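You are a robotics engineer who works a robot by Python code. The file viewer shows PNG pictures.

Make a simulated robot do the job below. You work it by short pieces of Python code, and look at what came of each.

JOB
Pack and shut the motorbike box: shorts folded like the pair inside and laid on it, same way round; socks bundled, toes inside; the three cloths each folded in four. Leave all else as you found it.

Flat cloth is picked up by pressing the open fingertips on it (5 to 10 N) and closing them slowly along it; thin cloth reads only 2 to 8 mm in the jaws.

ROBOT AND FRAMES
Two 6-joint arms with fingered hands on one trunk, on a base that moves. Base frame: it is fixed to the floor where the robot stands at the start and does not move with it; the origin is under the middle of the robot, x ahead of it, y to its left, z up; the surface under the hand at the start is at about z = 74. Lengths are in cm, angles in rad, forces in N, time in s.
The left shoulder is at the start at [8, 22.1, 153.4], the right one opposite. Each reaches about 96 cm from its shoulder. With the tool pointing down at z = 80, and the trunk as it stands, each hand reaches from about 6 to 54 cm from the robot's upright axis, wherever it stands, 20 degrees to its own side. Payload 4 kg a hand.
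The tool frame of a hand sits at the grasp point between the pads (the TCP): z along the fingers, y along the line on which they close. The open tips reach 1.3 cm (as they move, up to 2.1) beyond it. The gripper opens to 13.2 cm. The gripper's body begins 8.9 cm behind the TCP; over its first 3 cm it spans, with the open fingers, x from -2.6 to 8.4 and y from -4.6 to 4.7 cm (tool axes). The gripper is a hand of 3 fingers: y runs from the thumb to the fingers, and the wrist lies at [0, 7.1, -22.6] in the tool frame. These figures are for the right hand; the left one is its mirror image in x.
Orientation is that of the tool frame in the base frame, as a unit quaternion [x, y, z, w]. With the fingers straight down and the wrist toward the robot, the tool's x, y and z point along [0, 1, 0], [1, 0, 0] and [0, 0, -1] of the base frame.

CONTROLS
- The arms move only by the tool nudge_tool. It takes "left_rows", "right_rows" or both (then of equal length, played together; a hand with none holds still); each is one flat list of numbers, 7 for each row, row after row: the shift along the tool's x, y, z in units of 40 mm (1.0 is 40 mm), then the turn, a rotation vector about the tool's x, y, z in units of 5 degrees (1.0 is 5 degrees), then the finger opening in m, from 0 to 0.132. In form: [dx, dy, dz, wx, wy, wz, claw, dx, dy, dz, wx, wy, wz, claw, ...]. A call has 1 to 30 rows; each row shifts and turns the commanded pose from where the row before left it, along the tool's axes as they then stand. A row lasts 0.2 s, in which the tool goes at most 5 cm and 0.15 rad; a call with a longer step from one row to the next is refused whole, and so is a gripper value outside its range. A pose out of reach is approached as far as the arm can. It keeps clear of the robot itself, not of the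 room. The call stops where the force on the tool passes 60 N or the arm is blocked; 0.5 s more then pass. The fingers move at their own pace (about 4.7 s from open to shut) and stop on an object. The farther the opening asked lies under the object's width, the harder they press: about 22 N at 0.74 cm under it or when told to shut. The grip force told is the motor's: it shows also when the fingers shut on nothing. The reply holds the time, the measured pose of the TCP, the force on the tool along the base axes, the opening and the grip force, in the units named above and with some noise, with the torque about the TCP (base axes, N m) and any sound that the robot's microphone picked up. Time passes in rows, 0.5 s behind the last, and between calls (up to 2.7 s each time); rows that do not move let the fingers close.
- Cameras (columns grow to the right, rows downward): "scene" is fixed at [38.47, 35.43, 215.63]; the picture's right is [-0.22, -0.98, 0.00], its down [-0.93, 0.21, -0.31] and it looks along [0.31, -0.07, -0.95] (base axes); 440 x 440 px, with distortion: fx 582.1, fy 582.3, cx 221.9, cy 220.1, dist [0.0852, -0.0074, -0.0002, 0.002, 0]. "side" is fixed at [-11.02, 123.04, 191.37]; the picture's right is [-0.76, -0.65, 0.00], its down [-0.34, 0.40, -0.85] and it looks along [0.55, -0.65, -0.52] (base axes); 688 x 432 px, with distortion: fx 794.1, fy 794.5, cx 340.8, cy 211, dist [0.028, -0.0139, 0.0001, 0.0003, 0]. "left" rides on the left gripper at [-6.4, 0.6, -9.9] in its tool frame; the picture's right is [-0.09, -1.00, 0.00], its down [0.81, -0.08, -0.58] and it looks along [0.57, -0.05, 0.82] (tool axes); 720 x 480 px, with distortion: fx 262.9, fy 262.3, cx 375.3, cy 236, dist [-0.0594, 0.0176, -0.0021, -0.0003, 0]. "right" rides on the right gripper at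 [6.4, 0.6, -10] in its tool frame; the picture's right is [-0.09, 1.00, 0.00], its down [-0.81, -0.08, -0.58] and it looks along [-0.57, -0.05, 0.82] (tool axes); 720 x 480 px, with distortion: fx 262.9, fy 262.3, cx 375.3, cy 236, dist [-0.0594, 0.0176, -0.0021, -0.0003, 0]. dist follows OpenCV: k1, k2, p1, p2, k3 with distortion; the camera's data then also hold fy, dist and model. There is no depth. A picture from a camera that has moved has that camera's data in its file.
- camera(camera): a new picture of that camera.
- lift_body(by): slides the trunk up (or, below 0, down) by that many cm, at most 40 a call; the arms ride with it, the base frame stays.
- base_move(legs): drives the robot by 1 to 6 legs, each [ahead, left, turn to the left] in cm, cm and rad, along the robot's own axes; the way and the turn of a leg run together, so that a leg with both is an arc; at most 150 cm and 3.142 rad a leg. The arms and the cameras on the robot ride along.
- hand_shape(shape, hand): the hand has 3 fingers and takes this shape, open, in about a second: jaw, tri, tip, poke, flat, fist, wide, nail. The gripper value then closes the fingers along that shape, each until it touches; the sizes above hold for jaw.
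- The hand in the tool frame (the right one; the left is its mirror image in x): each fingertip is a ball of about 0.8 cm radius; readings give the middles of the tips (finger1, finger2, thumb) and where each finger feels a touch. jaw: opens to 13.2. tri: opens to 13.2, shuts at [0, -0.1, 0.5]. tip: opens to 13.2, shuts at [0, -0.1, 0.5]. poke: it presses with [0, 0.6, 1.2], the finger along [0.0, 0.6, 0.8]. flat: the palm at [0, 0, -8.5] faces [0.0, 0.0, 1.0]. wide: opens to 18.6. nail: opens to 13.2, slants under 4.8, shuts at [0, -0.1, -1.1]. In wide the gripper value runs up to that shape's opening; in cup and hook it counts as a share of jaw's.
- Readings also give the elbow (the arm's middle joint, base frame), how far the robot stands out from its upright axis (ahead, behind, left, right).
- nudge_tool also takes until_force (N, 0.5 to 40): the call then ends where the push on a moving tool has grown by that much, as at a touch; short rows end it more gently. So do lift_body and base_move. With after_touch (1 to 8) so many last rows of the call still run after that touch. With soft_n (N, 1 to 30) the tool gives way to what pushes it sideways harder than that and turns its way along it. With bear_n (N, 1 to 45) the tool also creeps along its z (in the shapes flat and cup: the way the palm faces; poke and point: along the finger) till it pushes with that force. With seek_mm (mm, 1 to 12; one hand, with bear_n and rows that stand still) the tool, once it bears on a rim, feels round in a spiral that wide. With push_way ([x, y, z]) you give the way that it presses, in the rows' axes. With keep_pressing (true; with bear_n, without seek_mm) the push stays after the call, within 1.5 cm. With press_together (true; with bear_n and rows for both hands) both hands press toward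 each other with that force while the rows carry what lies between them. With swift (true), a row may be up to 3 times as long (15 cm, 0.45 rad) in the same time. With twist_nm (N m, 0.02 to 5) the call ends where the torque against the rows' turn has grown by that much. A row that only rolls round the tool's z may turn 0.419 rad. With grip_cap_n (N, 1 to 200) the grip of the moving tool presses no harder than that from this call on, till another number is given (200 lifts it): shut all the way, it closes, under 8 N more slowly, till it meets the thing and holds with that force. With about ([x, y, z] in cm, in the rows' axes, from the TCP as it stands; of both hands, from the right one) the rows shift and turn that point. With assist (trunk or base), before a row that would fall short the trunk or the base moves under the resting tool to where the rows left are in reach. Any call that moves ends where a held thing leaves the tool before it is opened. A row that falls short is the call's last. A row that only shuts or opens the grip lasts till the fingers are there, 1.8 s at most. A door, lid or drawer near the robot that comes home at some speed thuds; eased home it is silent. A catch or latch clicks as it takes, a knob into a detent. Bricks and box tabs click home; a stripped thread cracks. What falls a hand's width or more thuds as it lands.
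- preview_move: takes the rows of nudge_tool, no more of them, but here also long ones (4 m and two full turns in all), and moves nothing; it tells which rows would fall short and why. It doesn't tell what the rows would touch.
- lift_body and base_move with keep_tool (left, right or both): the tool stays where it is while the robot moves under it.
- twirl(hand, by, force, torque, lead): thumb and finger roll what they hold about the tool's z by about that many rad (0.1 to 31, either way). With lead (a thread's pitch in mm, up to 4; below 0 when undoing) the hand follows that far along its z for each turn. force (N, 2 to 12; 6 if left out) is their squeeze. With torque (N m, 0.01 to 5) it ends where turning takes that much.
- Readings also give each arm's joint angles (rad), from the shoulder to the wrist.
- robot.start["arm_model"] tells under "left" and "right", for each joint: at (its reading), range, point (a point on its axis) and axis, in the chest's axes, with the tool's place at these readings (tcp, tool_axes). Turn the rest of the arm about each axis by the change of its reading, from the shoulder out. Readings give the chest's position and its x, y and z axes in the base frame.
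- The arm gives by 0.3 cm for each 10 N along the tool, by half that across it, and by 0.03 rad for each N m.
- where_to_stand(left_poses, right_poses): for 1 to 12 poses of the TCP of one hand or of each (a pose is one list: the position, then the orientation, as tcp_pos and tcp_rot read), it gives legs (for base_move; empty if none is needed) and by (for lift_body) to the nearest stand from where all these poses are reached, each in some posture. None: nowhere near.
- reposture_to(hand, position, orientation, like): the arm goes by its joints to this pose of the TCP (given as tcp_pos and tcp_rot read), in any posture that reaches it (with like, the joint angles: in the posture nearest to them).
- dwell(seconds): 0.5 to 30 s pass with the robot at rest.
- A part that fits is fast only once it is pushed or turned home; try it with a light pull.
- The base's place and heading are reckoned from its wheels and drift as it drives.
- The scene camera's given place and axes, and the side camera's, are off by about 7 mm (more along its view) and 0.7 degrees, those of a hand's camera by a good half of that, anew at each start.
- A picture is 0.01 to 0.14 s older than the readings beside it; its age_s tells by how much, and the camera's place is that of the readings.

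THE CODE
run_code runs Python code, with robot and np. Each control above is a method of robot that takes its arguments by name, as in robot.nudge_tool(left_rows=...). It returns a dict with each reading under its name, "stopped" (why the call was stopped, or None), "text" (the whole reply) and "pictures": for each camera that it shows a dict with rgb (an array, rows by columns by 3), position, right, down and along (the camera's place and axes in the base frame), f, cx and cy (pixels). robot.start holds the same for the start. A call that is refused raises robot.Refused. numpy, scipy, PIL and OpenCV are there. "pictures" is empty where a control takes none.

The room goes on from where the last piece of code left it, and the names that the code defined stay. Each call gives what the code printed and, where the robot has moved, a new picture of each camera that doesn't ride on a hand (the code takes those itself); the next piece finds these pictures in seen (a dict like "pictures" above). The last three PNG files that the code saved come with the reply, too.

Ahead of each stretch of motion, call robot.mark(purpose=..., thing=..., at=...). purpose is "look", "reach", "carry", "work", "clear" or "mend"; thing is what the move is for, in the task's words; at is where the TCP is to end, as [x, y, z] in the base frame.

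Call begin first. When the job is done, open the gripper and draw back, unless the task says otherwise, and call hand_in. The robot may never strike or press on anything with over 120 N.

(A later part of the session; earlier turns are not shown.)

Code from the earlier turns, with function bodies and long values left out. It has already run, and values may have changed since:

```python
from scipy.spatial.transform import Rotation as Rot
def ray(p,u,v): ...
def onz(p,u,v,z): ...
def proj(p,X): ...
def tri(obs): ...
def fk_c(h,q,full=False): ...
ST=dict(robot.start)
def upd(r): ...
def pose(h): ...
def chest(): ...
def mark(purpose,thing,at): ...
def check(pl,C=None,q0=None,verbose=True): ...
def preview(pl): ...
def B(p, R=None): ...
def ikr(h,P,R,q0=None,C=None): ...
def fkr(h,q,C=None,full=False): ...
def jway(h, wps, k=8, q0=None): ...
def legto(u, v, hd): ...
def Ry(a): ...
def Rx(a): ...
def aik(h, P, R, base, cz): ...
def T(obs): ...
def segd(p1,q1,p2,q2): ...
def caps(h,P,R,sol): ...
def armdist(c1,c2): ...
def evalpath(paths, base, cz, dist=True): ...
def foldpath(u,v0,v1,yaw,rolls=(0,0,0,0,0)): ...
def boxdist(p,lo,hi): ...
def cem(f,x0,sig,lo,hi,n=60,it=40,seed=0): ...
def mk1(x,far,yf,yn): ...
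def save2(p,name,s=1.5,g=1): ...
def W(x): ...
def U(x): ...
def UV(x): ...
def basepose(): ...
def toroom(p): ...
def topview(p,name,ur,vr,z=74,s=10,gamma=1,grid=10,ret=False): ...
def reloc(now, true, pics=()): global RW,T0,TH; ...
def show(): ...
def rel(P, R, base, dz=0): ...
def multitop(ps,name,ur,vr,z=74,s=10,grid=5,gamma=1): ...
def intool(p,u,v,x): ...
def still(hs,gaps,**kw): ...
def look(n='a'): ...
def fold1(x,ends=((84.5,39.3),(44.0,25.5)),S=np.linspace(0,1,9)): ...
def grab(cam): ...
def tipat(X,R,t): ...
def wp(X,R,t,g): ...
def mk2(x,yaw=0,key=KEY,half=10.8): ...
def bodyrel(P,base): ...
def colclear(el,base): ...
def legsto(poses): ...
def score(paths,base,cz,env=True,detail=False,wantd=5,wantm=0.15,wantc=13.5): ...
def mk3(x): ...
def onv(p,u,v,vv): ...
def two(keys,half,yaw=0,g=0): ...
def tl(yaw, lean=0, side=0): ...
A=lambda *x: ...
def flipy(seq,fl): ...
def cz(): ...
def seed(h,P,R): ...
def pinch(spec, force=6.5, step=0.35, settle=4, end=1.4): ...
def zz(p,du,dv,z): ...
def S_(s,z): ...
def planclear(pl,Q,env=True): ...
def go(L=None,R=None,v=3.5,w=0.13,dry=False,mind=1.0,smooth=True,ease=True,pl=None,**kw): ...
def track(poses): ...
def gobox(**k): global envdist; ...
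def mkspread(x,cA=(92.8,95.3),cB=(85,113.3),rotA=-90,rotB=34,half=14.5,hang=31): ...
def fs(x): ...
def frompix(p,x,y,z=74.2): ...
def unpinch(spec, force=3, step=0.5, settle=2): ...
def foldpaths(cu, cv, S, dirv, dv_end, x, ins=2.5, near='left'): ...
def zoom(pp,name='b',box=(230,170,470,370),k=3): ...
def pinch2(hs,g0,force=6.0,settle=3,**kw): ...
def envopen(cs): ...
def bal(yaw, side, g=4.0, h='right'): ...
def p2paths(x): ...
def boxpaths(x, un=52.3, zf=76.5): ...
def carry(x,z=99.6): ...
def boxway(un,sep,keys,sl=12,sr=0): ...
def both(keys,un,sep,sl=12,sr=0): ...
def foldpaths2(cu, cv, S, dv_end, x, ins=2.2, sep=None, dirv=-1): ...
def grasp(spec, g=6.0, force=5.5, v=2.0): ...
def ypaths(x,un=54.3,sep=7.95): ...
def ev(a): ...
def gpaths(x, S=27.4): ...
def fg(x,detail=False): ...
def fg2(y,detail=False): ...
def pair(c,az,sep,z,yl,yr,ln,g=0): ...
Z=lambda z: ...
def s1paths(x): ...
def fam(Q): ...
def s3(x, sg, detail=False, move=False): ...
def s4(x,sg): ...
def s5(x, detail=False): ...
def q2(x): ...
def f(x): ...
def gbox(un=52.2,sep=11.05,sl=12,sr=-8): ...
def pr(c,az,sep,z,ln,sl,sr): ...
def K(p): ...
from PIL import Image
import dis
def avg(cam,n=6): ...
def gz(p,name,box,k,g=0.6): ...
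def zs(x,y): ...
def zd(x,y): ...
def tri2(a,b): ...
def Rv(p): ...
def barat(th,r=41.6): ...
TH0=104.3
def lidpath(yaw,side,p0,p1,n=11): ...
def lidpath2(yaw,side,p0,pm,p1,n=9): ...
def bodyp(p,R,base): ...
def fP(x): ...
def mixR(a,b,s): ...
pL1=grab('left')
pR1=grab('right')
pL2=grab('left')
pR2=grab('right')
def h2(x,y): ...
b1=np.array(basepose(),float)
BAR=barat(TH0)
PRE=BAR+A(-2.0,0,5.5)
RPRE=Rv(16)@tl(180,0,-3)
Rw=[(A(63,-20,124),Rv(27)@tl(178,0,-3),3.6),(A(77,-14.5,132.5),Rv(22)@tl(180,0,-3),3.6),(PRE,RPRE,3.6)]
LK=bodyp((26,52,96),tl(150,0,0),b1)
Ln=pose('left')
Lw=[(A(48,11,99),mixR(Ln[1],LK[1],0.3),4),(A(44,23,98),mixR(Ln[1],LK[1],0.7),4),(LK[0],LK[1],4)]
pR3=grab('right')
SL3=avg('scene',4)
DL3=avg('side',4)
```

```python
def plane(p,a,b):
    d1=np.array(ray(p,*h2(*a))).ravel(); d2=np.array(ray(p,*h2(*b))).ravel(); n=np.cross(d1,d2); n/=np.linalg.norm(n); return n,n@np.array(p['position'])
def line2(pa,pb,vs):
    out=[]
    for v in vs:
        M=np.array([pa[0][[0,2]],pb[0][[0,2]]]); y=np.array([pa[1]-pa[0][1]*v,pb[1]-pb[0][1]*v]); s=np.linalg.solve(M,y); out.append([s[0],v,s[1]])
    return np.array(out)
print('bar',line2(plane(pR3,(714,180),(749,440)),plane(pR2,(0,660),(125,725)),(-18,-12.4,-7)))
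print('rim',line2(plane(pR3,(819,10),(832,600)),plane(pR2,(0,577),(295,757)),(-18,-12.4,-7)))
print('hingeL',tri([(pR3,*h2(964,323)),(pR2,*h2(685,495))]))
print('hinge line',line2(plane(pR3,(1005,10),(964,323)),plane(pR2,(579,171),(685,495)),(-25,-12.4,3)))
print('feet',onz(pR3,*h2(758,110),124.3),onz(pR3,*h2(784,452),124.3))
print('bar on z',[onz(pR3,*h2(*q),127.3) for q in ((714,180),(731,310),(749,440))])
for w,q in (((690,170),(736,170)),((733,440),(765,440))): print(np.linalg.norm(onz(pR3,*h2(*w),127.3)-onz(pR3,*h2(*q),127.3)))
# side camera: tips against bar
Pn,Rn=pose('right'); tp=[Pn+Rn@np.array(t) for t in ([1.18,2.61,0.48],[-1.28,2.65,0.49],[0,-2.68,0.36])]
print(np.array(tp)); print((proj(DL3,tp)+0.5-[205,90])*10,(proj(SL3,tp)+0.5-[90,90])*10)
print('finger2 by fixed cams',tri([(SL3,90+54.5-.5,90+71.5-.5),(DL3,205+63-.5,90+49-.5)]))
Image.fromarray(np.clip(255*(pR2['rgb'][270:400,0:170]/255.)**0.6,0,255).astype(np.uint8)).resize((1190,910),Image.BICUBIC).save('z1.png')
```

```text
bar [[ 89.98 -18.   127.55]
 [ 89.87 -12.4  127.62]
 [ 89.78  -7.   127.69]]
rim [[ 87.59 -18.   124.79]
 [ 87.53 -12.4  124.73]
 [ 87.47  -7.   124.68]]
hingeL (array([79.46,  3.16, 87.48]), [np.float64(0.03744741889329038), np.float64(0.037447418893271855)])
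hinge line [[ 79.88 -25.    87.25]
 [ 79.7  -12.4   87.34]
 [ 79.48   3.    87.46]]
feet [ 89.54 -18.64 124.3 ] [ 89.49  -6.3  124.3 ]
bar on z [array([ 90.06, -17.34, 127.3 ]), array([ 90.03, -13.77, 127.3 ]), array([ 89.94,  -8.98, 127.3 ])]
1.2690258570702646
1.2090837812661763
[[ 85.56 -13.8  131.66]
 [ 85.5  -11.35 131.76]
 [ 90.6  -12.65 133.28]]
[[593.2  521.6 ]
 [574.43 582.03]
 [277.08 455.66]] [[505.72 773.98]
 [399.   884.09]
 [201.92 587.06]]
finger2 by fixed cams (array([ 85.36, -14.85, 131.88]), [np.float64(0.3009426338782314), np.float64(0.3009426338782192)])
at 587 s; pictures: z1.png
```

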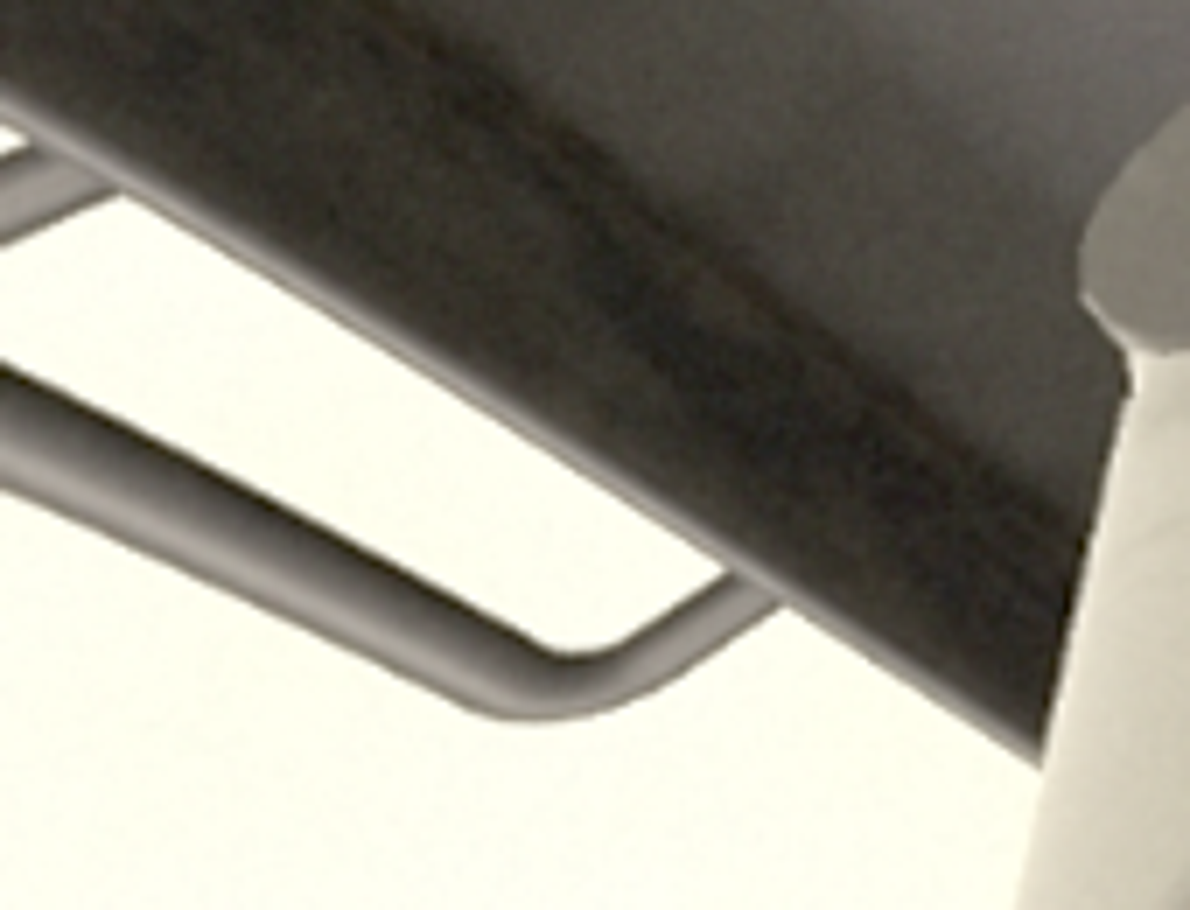

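```python
HNG=np.array([79.7,87.2]); HV=-12.4; RAD=41.5; TH0=104.15
BAR=barat(TH0,RAD); print(BAR)
RZ=Rot.from_euler('z',0.9,degrees=True).as_matrix()
def Rlid(p): return RZ@Rv(p)@tl(180,0,-3)
RG=Rlid(10); G=BAR+RG[:,2]*0.6
mark('reach','lid handle of the motorbike box',G)
ok=go(R=[(G-RG[:,2]*3.0,Rlid(12),3.2),(G,RG,3.0)],v=1.5,until_force=5); show()
pR4=grab('right')
Image.fromarray(pR4['rgb']).resize((1440,960),Image.LANCZOS).save('a.png')
```

```text
[ 89.85 -12.4  127.44]
6 rows {'right': (array([-0.45,  1.14,  0.  ,  0.72, -0.29, -1.04, -2.71]), 0.08)}
(box, column, lowest) {'right': (-0.7, 49.2, 126.9)} arm-arm start 25.5 min after 25.6
t 589.8 stopped None base [  7.78 -17.97  -2.85] chest z 153.76
  left [36.37 32.53 96.13] y [-0.84  0.55 -0.  ] z [ 0. -0. -1.] gap 4.08 grip 0.1 F [ 1.33 -0.6  -0.6 ] q [ 1.25 -0.07  0.    1.83  0.72 -1.84  1.54] tips [[-1.15, 2.71, 0.52], [1.25, 2.84, 0.52], [0.0, -2.87, 0.45]]
  right [ 90.01 -12.41 126.8 ] y [-0.98 -0.02 -0.18] z [ 0.18  0.05 -0.98] gap 3.07 grip 0.0 F [0.31 1.44 1.4 ] q [-0.45  1.13  0.    0.75 -0.29 -1.04 -2.71] tips [[1.17, 2.29, 0.52], [-1.15, 2.34, 0.62], [0.01, -2.47, 0.39]]
  > stops so far: 1
at 590 s; pictures: scene, side, a.png
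```

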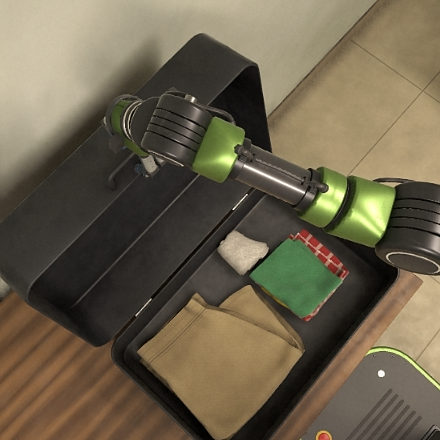

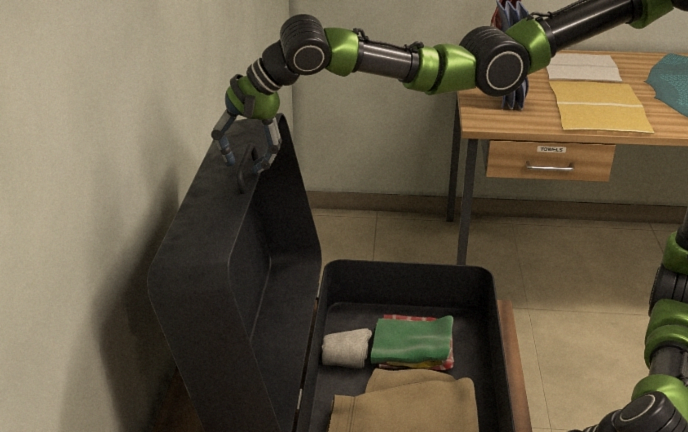

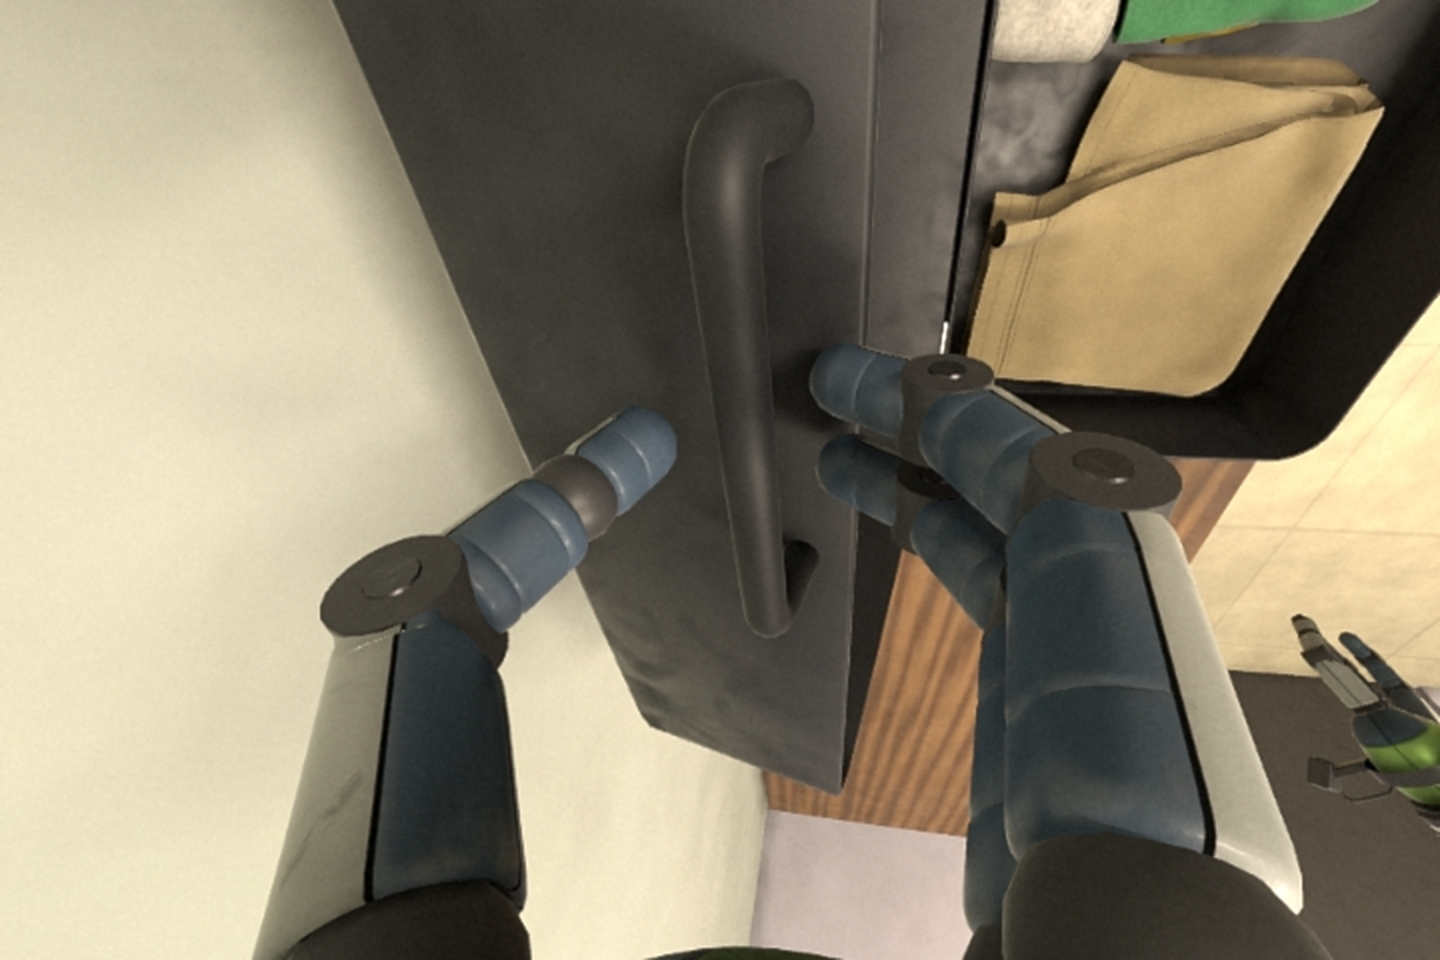

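```python
upd(robot.nudge_tool(right_rows=[0,0,0,0,0,0,0.0]*2,grip_cap_n=14)); show()
pR5=grab('right')
Image.fromarray(pR5['rgb']).resize((1440,960),Image.LANCZOS).save('a.png')
print(ST.get('text','')[-900:])
def arc(th_a,th_b,n,rad=None,gap=0.0):
    rad=RAD if rad is None else rad
    out=[]
    for th in np.linspace(th_a,th_b,n+1)[1:]:
        s=(TH0-th)/(TH0-2.4); R=Rlid(10+(71-10)*s)
        p=barat(th,rad); p[1]=HV+(p[0]-89.85)*np.tan(np.radians(0.9))
        out.append((p+R[:,2]*0.6,R,gap))
    return out
go(R=arc(TH0,2.4,20),dry=True)
```

```text
t 591.7 stopped None base [  7.78 -17.97  -2.85] chest z 153.75
  left [36.42 32.53 96.12] y [-0.84  0.55 -0.  ] z [ 0. -0. -1.] gap 4.08 grip 0.1 F [ 1.12 -0.69 -0.6 ] q [ 1.25 -0.07  0.    1.83  0.72 -1.84  1.54] tips [[-1.15, 2.71, 0.52], [1.25, 2.84, 0.52], [0.0, -2.87, 0.45]]
  right [ 90.13 -12.4  126.51] y [-0.98 -0.02 -0.18] z [ 0.17  0.05 -0.98] gap 0.0 grip 14.6 F [2.29 0.68 1.  ] q [-0.45  1.13  0.    0.75 -0.29 -1.04 -2.71] tips [[1.22, 0.53, 0.37], [-1.22, 0.46, 0.55], [0.01, -0.68, 0.23]]
  > right_touch: [[1.11, 0.47, -0.31], [-1.21, 0.5, -0.13], [0.05, -0.32, -0.42]]
  > stops so far: 1
34, 0.717, -1.845, 1.541]
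left_elbow: [13.7, 16.4, 116.1]
right_tcp_pos: [79.91, 50.61, 126.51]
right_tcp_rot: [0.908, -0.409, 0.013, -0.091]
right_force: [1.3, 2.0, 1.0]
right_mean force: [-0.25, 1.03, 1.21]
right_moment: [-0.13, 0.08, 0.03]
right_finger_gap: 0.0
right_grasp_force: 14.6
right_shape: jaw
right_fingertips: [[1.22, 0.53, 0.37], [-1.22, 0.46, 0.55], [0.01, -0.68, 0.23]]
right_touch: [[1.11, 0.47, -0.31], [-1.21, 0.5, -0.13], [0.05, -0.32, -0.42]]
right_joint angles: [-0.449, 1.126, 0.0, 0.75, -0.293, -1.042, -2.71]
right_elbow: [56.9, 11.9, 141.1]
right joints allow a turn about the tool's z of: [0.524, -0.175]
trunk travel left (down, up): [-79.0, 5.0]
robot x, y, heading: [20.73, -6.92, 0.654]
stands out: [87.0, 29.0, 62.0, 31.0]
chest position: [21.4, -6.53, 153.75]
chest axes: [[0.7942, 0.6076, -0.0037], [-0.6076, 0.7942, -0.0017], [0.0019, 0.0036, 1.0]]
stops so far: 1
22 rows {'right': (array([-1.62,  0.01,  0.  ,  0.79, -1.88, -1.78, -0.8 ]), 0.28)}
(box, column, lowest) {'right': (-1.0, 19.2, 88.7)} arm-arm start 25.9 min after 6.4
at 592 s; pictures: scene, side, a.png
```

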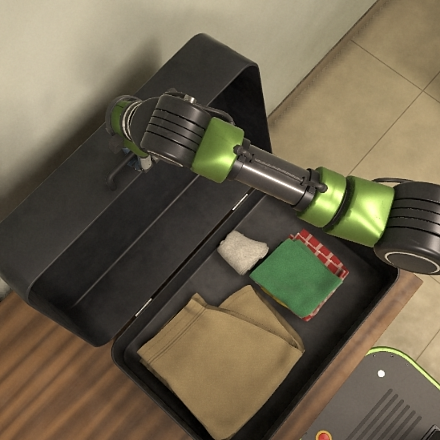

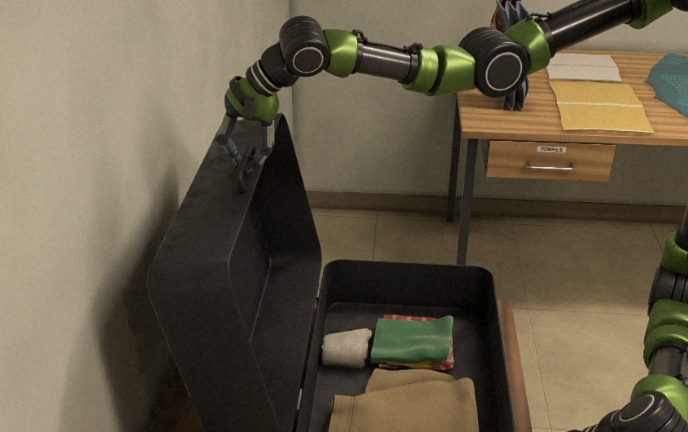

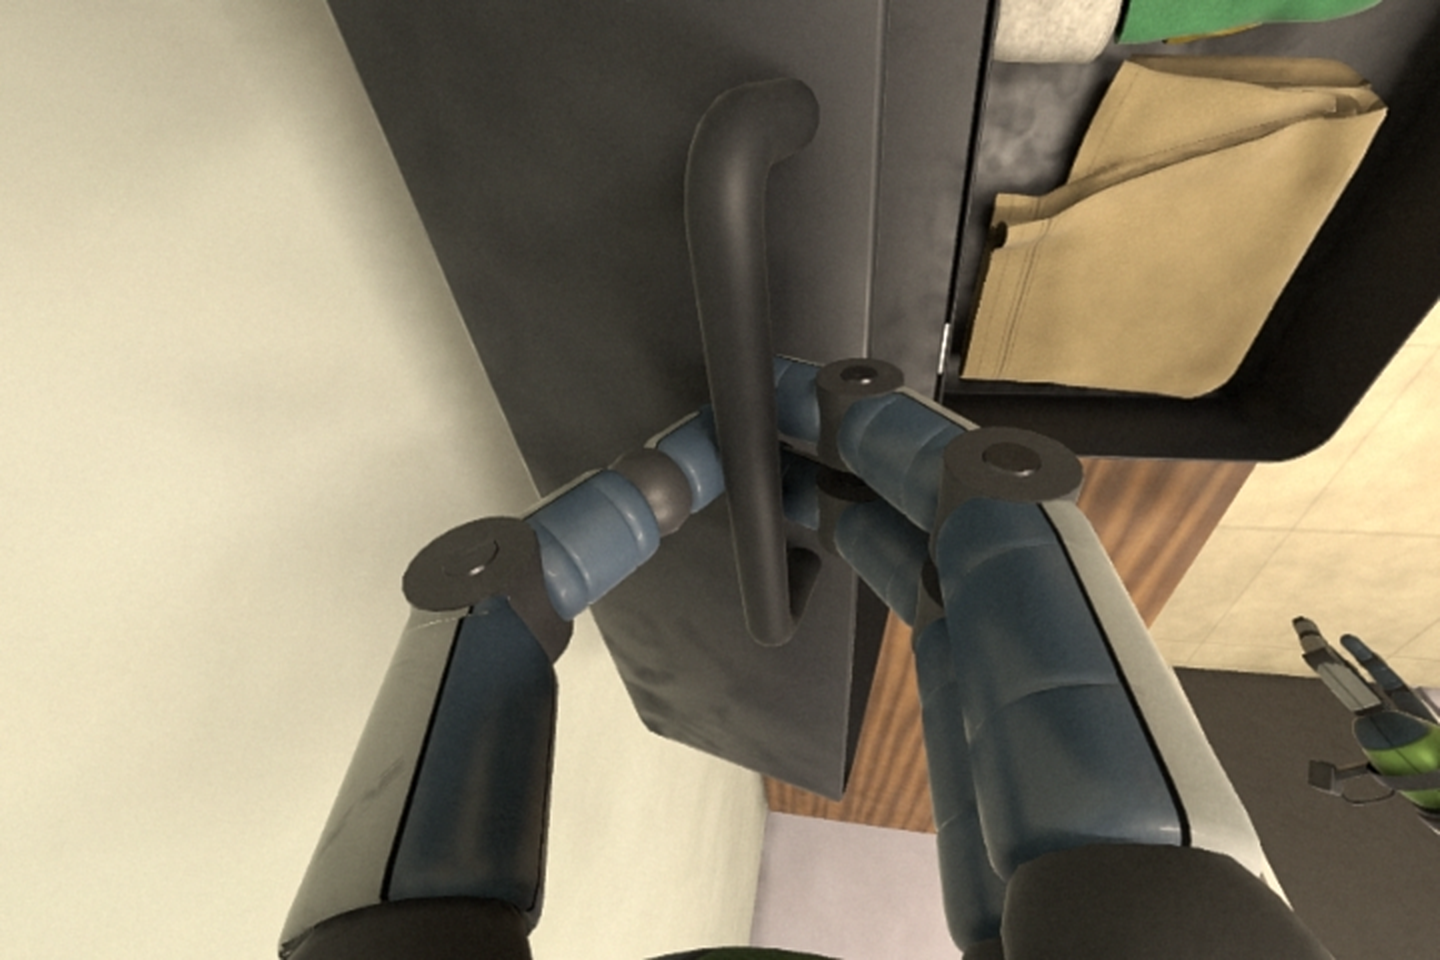

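```python
OFF=0.95
def arc(th_a,th_b,n,rad=None,gap=0.0):
    rad=RAD if rad is None else rad
    out=[]
    for th in np.linspace(th_a,th_b,n+1)[1:]:
        s=(TH0-th)/(TH0-2.4); R=Rlid(10+(71-10)*s)
        p=barat(th,rad); p[1]=HV+(p[0]-89.85)*np.tan(np.radians(0.9))
        out.append((p+R[:,2]*OFF,R,gap))
    return out
mark('work','lid of the motorbike box',arc(TH0,2.4,2)[-1][0])
ok=go(R=arc(TH0,62,10),v=2.4); show()
pR6=grab('right')
Image.fromarray(pR6['rgb']).resize((1440,960),Image.LANCZOS).save('a.png')
print(ST.get('text','')[:300])
```

```text
14 rows {'right': (array([-0.83,  0.16,  0.  ,  2.15, -0.76, -1.2 , -2.55]), 0.2)}
(box, column, lowest) {'right': (-1.0, 25.4, 123.1)} arm-arm start 25.9 min after 17.1
NOT RUN, short: [('right', 1, 1.7, 0.0), ('right', 2, 1.7, 0.0), ('right', 3, 1.7, 0.0), ('right', 4, 1.7, 0.0), ('right', 5, 1.7, 0.0), ('right', 6, 1.7, 0.0)]
t 591.7 stopped None base [  7.78 -17.97  -2.85] chest z 153.75
  left [36.42 32.53 96.12] y [-0.84  0.55 -0.  ] z [ 0. -0. -1.] gap 4.08 grip 0.1 F [ 1.12 -0.69 -0.6 ] q [ 1.25 -0.07  0.    1.83  0.72 -1.84  1.54] tips [[-1.15, 2.71, 0.52], [1.25, 2.84, 0.52], [0.0, -2.87, 0.45]]
  right [ 90.13 -12.4  126.51] y [-0.98 -0.02 -0.18] z [ 0.17  0.05 -0.98] gap 0.0 grip 14.6 F [2.29 0.68 1.  ] q [-0.45  1.13  0.    0.75 -0.29 -1.04 -2.71] tips [[1.22, 0.53, 0.37], [-1.22, 0.46, 0.55], [0.01, -0.68, 0.23]]
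  > right_touch: [[1.11, 0.47, -0.31], [-1.21, 0.5, -0.13], [0.05, -0.32, -0.42]]
  > stops so far: 1
clock: 591.7
left_tcp_pos: [9.89, 50.12, 96.12]
left_tcp_rot: [0.751, -0.661, 0.001, -0.001]
left_force: [1.3, 0.2, -0.6]
left_mean force: [1.38, 0.26, -0.67]
left_moment: [-0.03, 0.24, -0.01]
left_finger_gap: 4.08
left_grasp_force: 0.1
left_shape: jaw
left_fingertips: [[-1.15, 2.71, 0.52], [1.25, 2
at 592 s; pictures: a.png
```

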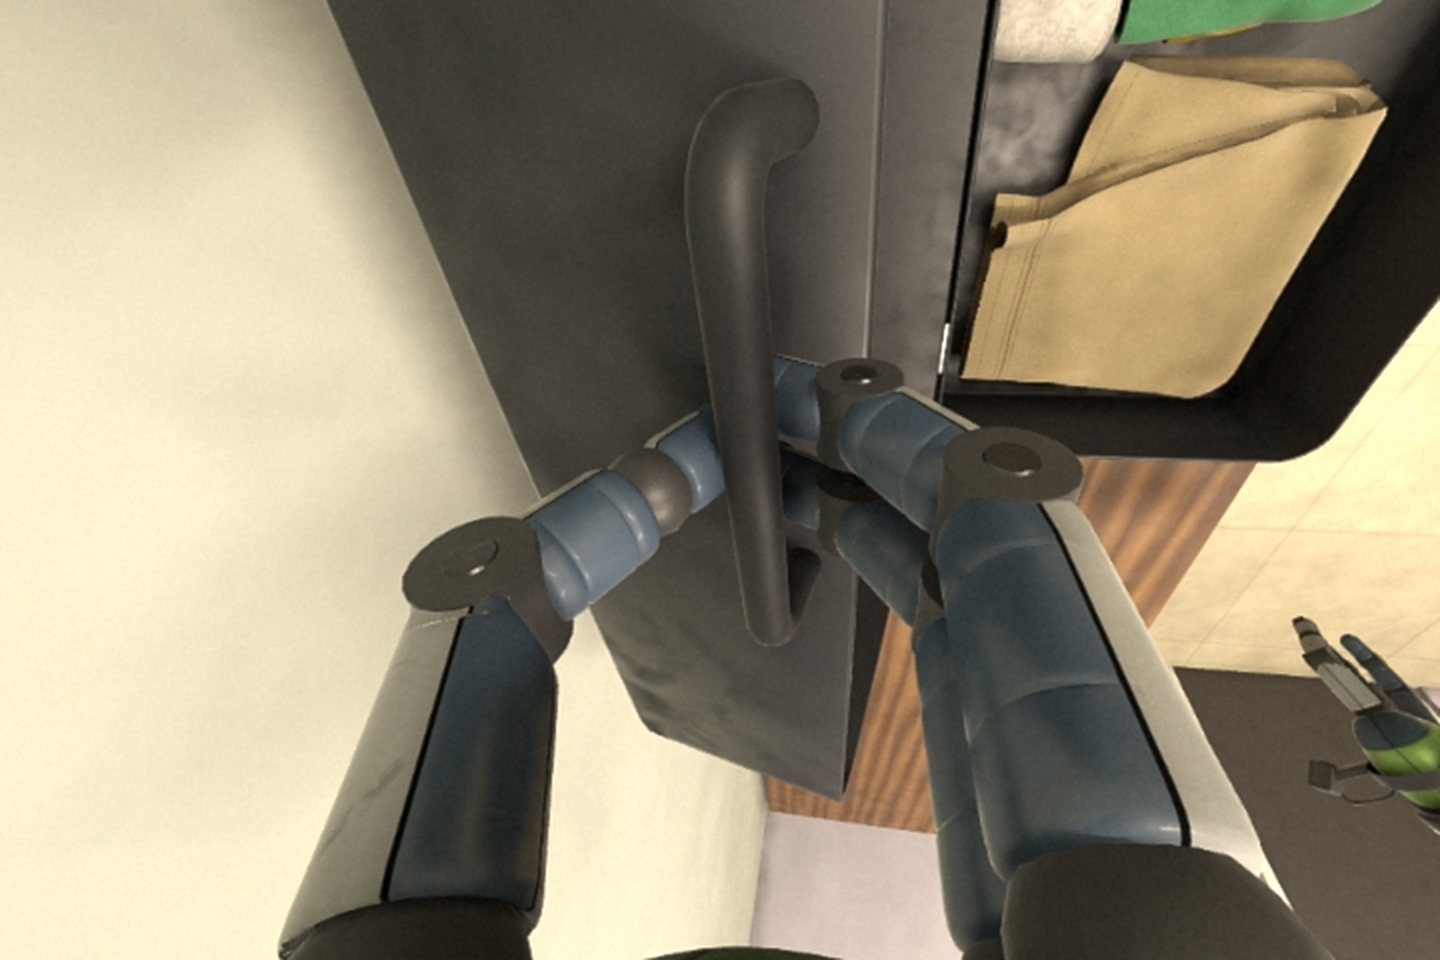

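```python
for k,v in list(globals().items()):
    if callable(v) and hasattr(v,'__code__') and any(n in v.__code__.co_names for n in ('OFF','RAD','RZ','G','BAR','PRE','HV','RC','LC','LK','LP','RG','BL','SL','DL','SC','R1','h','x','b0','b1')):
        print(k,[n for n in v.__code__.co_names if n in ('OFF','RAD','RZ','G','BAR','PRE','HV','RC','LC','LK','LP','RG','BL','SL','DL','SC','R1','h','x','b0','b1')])
dis.dis(fkr); dis.dis(ikr)
```

```text
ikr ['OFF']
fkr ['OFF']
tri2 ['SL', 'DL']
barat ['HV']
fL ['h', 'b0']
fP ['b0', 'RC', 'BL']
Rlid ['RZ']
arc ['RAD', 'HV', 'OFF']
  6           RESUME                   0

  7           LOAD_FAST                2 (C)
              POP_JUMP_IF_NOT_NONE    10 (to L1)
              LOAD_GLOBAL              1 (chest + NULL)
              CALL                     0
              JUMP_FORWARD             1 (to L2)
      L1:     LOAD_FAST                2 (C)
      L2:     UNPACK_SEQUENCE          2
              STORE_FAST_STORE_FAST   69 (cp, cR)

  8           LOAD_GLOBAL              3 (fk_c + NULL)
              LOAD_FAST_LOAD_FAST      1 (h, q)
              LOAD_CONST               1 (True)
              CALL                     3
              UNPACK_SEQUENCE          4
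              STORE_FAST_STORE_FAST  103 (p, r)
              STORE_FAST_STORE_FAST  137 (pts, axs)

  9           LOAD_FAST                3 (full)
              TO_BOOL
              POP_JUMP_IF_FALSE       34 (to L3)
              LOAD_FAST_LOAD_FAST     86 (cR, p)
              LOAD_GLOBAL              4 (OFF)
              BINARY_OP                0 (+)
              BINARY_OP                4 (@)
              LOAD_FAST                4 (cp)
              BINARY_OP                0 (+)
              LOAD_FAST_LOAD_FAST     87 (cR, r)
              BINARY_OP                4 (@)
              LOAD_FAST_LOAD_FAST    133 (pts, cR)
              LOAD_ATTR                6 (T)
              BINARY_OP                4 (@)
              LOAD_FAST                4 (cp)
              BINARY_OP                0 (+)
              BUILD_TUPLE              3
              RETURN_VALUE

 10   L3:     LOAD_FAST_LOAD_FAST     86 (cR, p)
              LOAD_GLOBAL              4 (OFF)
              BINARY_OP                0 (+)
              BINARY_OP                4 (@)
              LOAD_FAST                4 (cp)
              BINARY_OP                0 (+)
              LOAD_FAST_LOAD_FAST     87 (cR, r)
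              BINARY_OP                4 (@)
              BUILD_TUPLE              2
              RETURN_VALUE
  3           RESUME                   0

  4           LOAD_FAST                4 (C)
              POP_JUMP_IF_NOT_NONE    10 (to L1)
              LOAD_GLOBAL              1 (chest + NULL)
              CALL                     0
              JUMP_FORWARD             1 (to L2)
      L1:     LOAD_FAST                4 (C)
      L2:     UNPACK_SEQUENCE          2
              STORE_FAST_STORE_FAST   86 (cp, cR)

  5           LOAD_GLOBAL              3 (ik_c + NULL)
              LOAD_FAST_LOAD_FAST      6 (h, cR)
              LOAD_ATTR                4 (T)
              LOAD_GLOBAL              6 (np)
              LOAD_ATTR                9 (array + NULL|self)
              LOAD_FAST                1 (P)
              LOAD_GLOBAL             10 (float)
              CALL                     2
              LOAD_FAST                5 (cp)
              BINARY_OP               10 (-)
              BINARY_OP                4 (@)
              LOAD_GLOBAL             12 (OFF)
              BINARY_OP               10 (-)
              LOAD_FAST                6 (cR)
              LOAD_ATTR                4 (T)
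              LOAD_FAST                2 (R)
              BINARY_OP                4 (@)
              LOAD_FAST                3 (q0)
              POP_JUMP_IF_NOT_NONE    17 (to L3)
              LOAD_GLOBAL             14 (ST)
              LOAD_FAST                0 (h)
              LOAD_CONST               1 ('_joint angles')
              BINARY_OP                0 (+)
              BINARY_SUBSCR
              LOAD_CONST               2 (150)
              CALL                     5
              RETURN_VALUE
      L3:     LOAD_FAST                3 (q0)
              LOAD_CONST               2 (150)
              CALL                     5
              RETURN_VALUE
at 592 s; pictures: none, as the robot has not moved
```

```python
cp_,cR_=chest()
for hh in ('left','right'):
    print(cR_.T@(pose(hh)[0]-cp_)-fk_c(hh,np.array(ST[hh+'_joint angles']),True)[0])
OFF=np.zeros(3); DEPTH=0.95
def arc(th_a,th_b,n,rad=None,gap=0.0):
    rad=RAD if rad is None else rad
    out=[]
    for th in np.linspace(th_a,th_b,n+1)[1:]:
        s=(TH0-th)/(TH0-2.4); R=Rlid(10+(71-10)*s)
        p=barat(th,rad); p[1]=HV+(p[0]-89.85)*np.tan(np.radians(0.9))
        out.append((p+R[:,2]*DEPTH,R,gap))
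    return out
mark('work','lid of the motorbike box',arc(TH0,2.4,2)[-1][0])
ok=go(R=arc(TH0,62,10),v=2.4); show()
pR6=grab('right')
Image.fromarray(pR6['rgb']).resize((1440,960),Image.LANCZOS).save('a.png')
```

```text
[ 0.33  0.12 -0.16]
[ 0.44  0.09 -0.3 ]
14 rows {'right': (array([-0.83,  0.16,  0.  ,  2.15, -0.76, -1.2 , -2.55]), 0.2)}
(box, column, lowest) {'right': (-1.0, 25.4, 123.1)} arm-arm start 25.9 min after 17.1
NOT RUN, short: [('right', 1, 0.5, 0.0), ('right', 2, 0.5, 0.0), ('right', 3, 0.5, 0.0), ('right', 4, 0.5, 0.0), ('right', 5, 0.5, 0.0), ('right', 6, 0.5, 0.0)]
t 591.7 stopped None base [  7.78 -17.97  -2.85] chest z 153.75
  left [36.42 32.53 96.12] y [-0.84  0.55 -0.  ] z [ 0. -0. -1.] gap 4.08 grip 0.1 F [ 1.12 -0.69 -0.6 ] q [ 1.25 -0.07  0.    1.83  0.72 -1.84  1.54] tips [[-1.15, 2.71, 0.52], [1.25, 2.84, 0.52], [0.0, -2.87, 0.45]]
  right [ 90.13 -12.4  126.51] y [-0.98 -0.02 -0.18] z [ 0.17  0.05 -0.98] gap 0.0 grip 14.6 F [2.29 0.68 1.  ] q [-0.45  1.13  0.    0.75 -0.29 -1.04 -2.71] tips [[1.22, 0.53, 0.37], [-1.22, 0.46, 0.55], [0.01, -0.68, 0.23]]
  > right_touch: [[1.11, 0.47, -0.31], [-1.21, 0.5, -0.13], [0.05, -0.32, -0.42]]
  > stops so far: 1
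at 592 s; pictures: a.png
```

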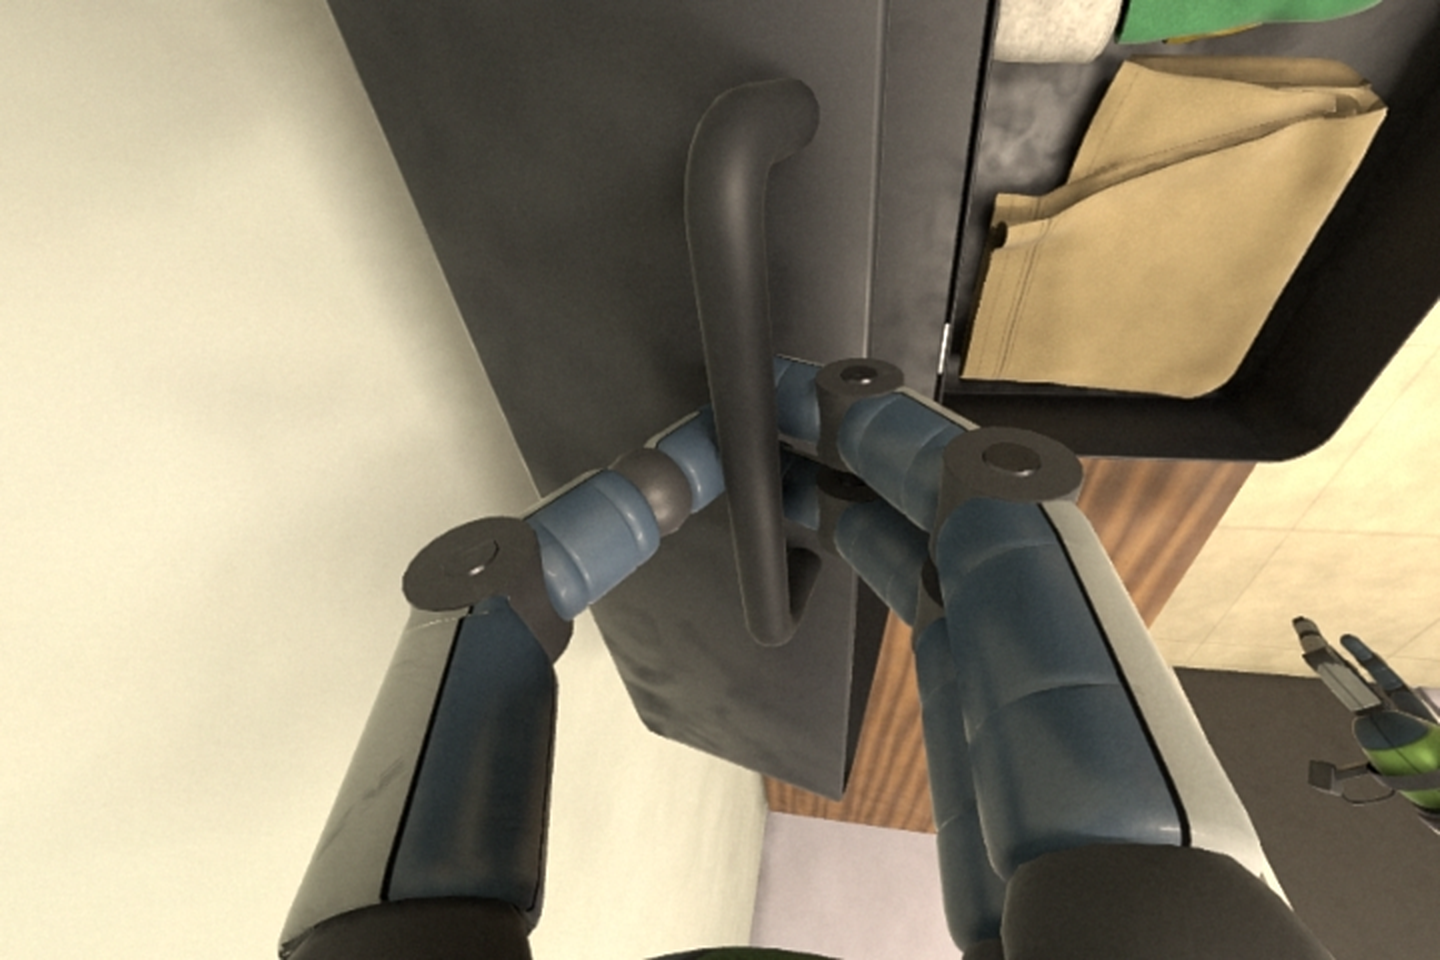

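```python
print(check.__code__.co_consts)
OFF=np.array([0.38,0.05,-0.25])
for c in check.__code__.co_consts:
    if isinstance(c,tuple) and len(c)==3 and all(isinstance(t,(int,float)) for t in c): OFF=np.array(c,float)
print(OFF)
mark('work','lid of the motorbike box',arc(TH0,2.4,2)[-1][0])
ok=go(R=arc(TH0,62,10),v=2.4); show()
pR6=grab('right')
Image.fromarray(pR6['rgb']).resize((1440,960),Image.LANCZOS).save('a.png')
```

```text
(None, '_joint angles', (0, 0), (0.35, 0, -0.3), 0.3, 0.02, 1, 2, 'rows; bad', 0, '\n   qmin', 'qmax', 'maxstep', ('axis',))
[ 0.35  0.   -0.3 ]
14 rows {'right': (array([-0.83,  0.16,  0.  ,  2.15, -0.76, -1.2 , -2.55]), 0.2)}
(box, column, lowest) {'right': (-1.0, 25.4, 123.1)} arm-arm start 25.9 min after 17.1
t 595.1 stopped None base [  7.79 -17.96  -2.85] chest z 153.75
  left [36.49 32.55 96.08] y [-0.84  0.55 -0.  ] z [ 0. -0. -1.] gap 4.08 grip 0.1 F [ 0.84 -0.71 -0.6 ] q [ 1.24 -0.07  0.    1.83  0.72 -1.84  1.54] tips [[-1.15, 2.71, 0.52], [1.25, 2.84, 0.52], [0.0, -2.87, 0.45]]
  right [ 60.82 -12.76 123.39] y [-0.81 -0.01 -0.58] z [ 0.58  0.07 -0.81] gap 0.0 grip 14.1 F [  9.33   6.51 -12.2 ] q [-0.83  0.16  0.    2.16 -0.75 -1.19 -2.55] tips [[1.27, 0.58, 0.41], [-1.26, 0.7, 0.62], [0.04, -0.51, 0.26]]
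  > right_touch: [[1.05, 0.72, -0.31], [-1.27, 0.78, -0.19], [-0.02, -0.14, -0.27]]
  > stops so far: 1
at 595 s; pictures: scene, side, a.png
```

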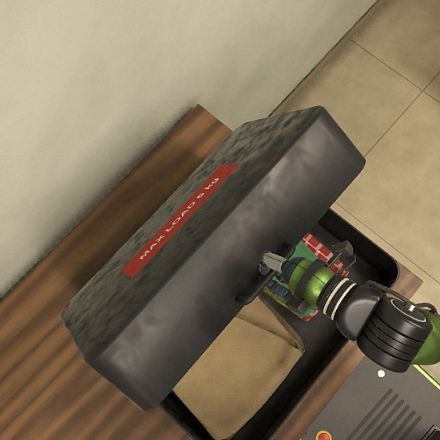

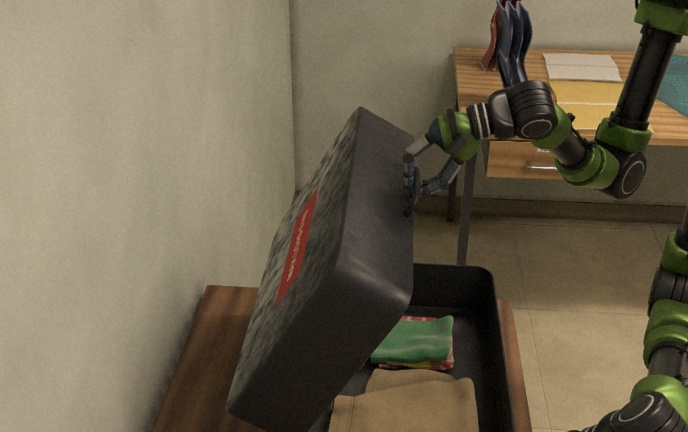

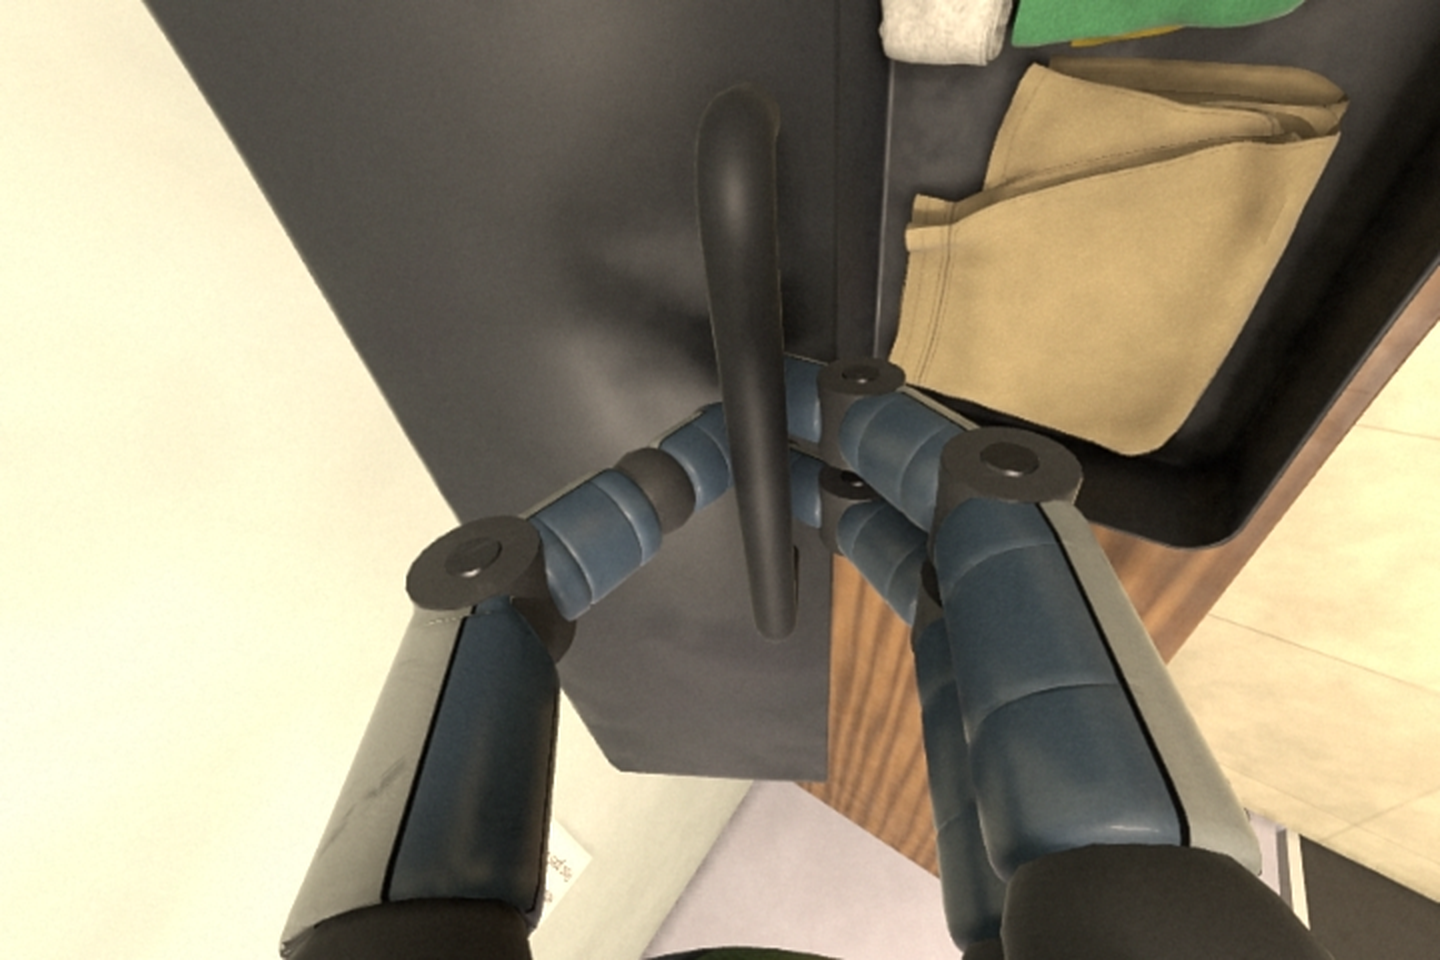

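```python
corr=A(0.21,0.2,-0.4); DEPTH=1.15
way=[(p+corr,R,g) for p,R,g in arc(62,14,12)]
mark('work','lid of the motorbike box',arc(TH0,2.4,2)[-1][0])
ok=go(R=way,v=2.4); show()
print('plan',way[-1][0]-corr)
pR7=grab('right')
Image.fromarray(pR7['rgb']).resize((1440,960),Image.LANCZOS).save('a.png')
```

```text
16 rows {'right': (array([-1.54, -0.21,  0.  ,  1.4 , -1.85, -1.54, -1.15]), 0.12)}
(box, column, lowest) {'right': (6.9, 20.9, 96.3)} arm-arm start 17.2 min after 6.5
t 598.9 stopped None base [  7.78 -17.97  -2.85] chest z 153.76
  left [36.38 32.56 96.1 ] y [-0.84  0.55 -0.  ] z [ 0. -0. -1.] gap 4.08 grip 0.1 F [ 0.93 -0.92 -0.6 ] q [ 1.24 -0.07  0.    1.83  0.72 -1.84  1.54] tips [[-1.15, 2.71, 0.52], [1.25, 2.84, 0.52], [0.0, -2.87, 0.45]]
  right [ 40.46 -13.06  96.31] y [-0.44 -0.01 -0.9 ] z [ 0.9   0.06 -0.44] gap 0.0 grip 3.2 F [ 5.93  7.3  -2.2 ] q [-1.54 -0.2   0.    1.39 -1.85 -1.54 -1.15] tips [[1.27, 0.58, 0.41], [-1.21, 0.65, 0.58], [-0.01, -0.49, 0.27]]
  > right_touch: [[1.04, 0.93, -0.48], [-1.08, 0.99, -0.66], -]
  > stops so far: 1
plan [ 40.46 -13.12  96.74]
at 599 s; pictures: scene, side, a.png
```

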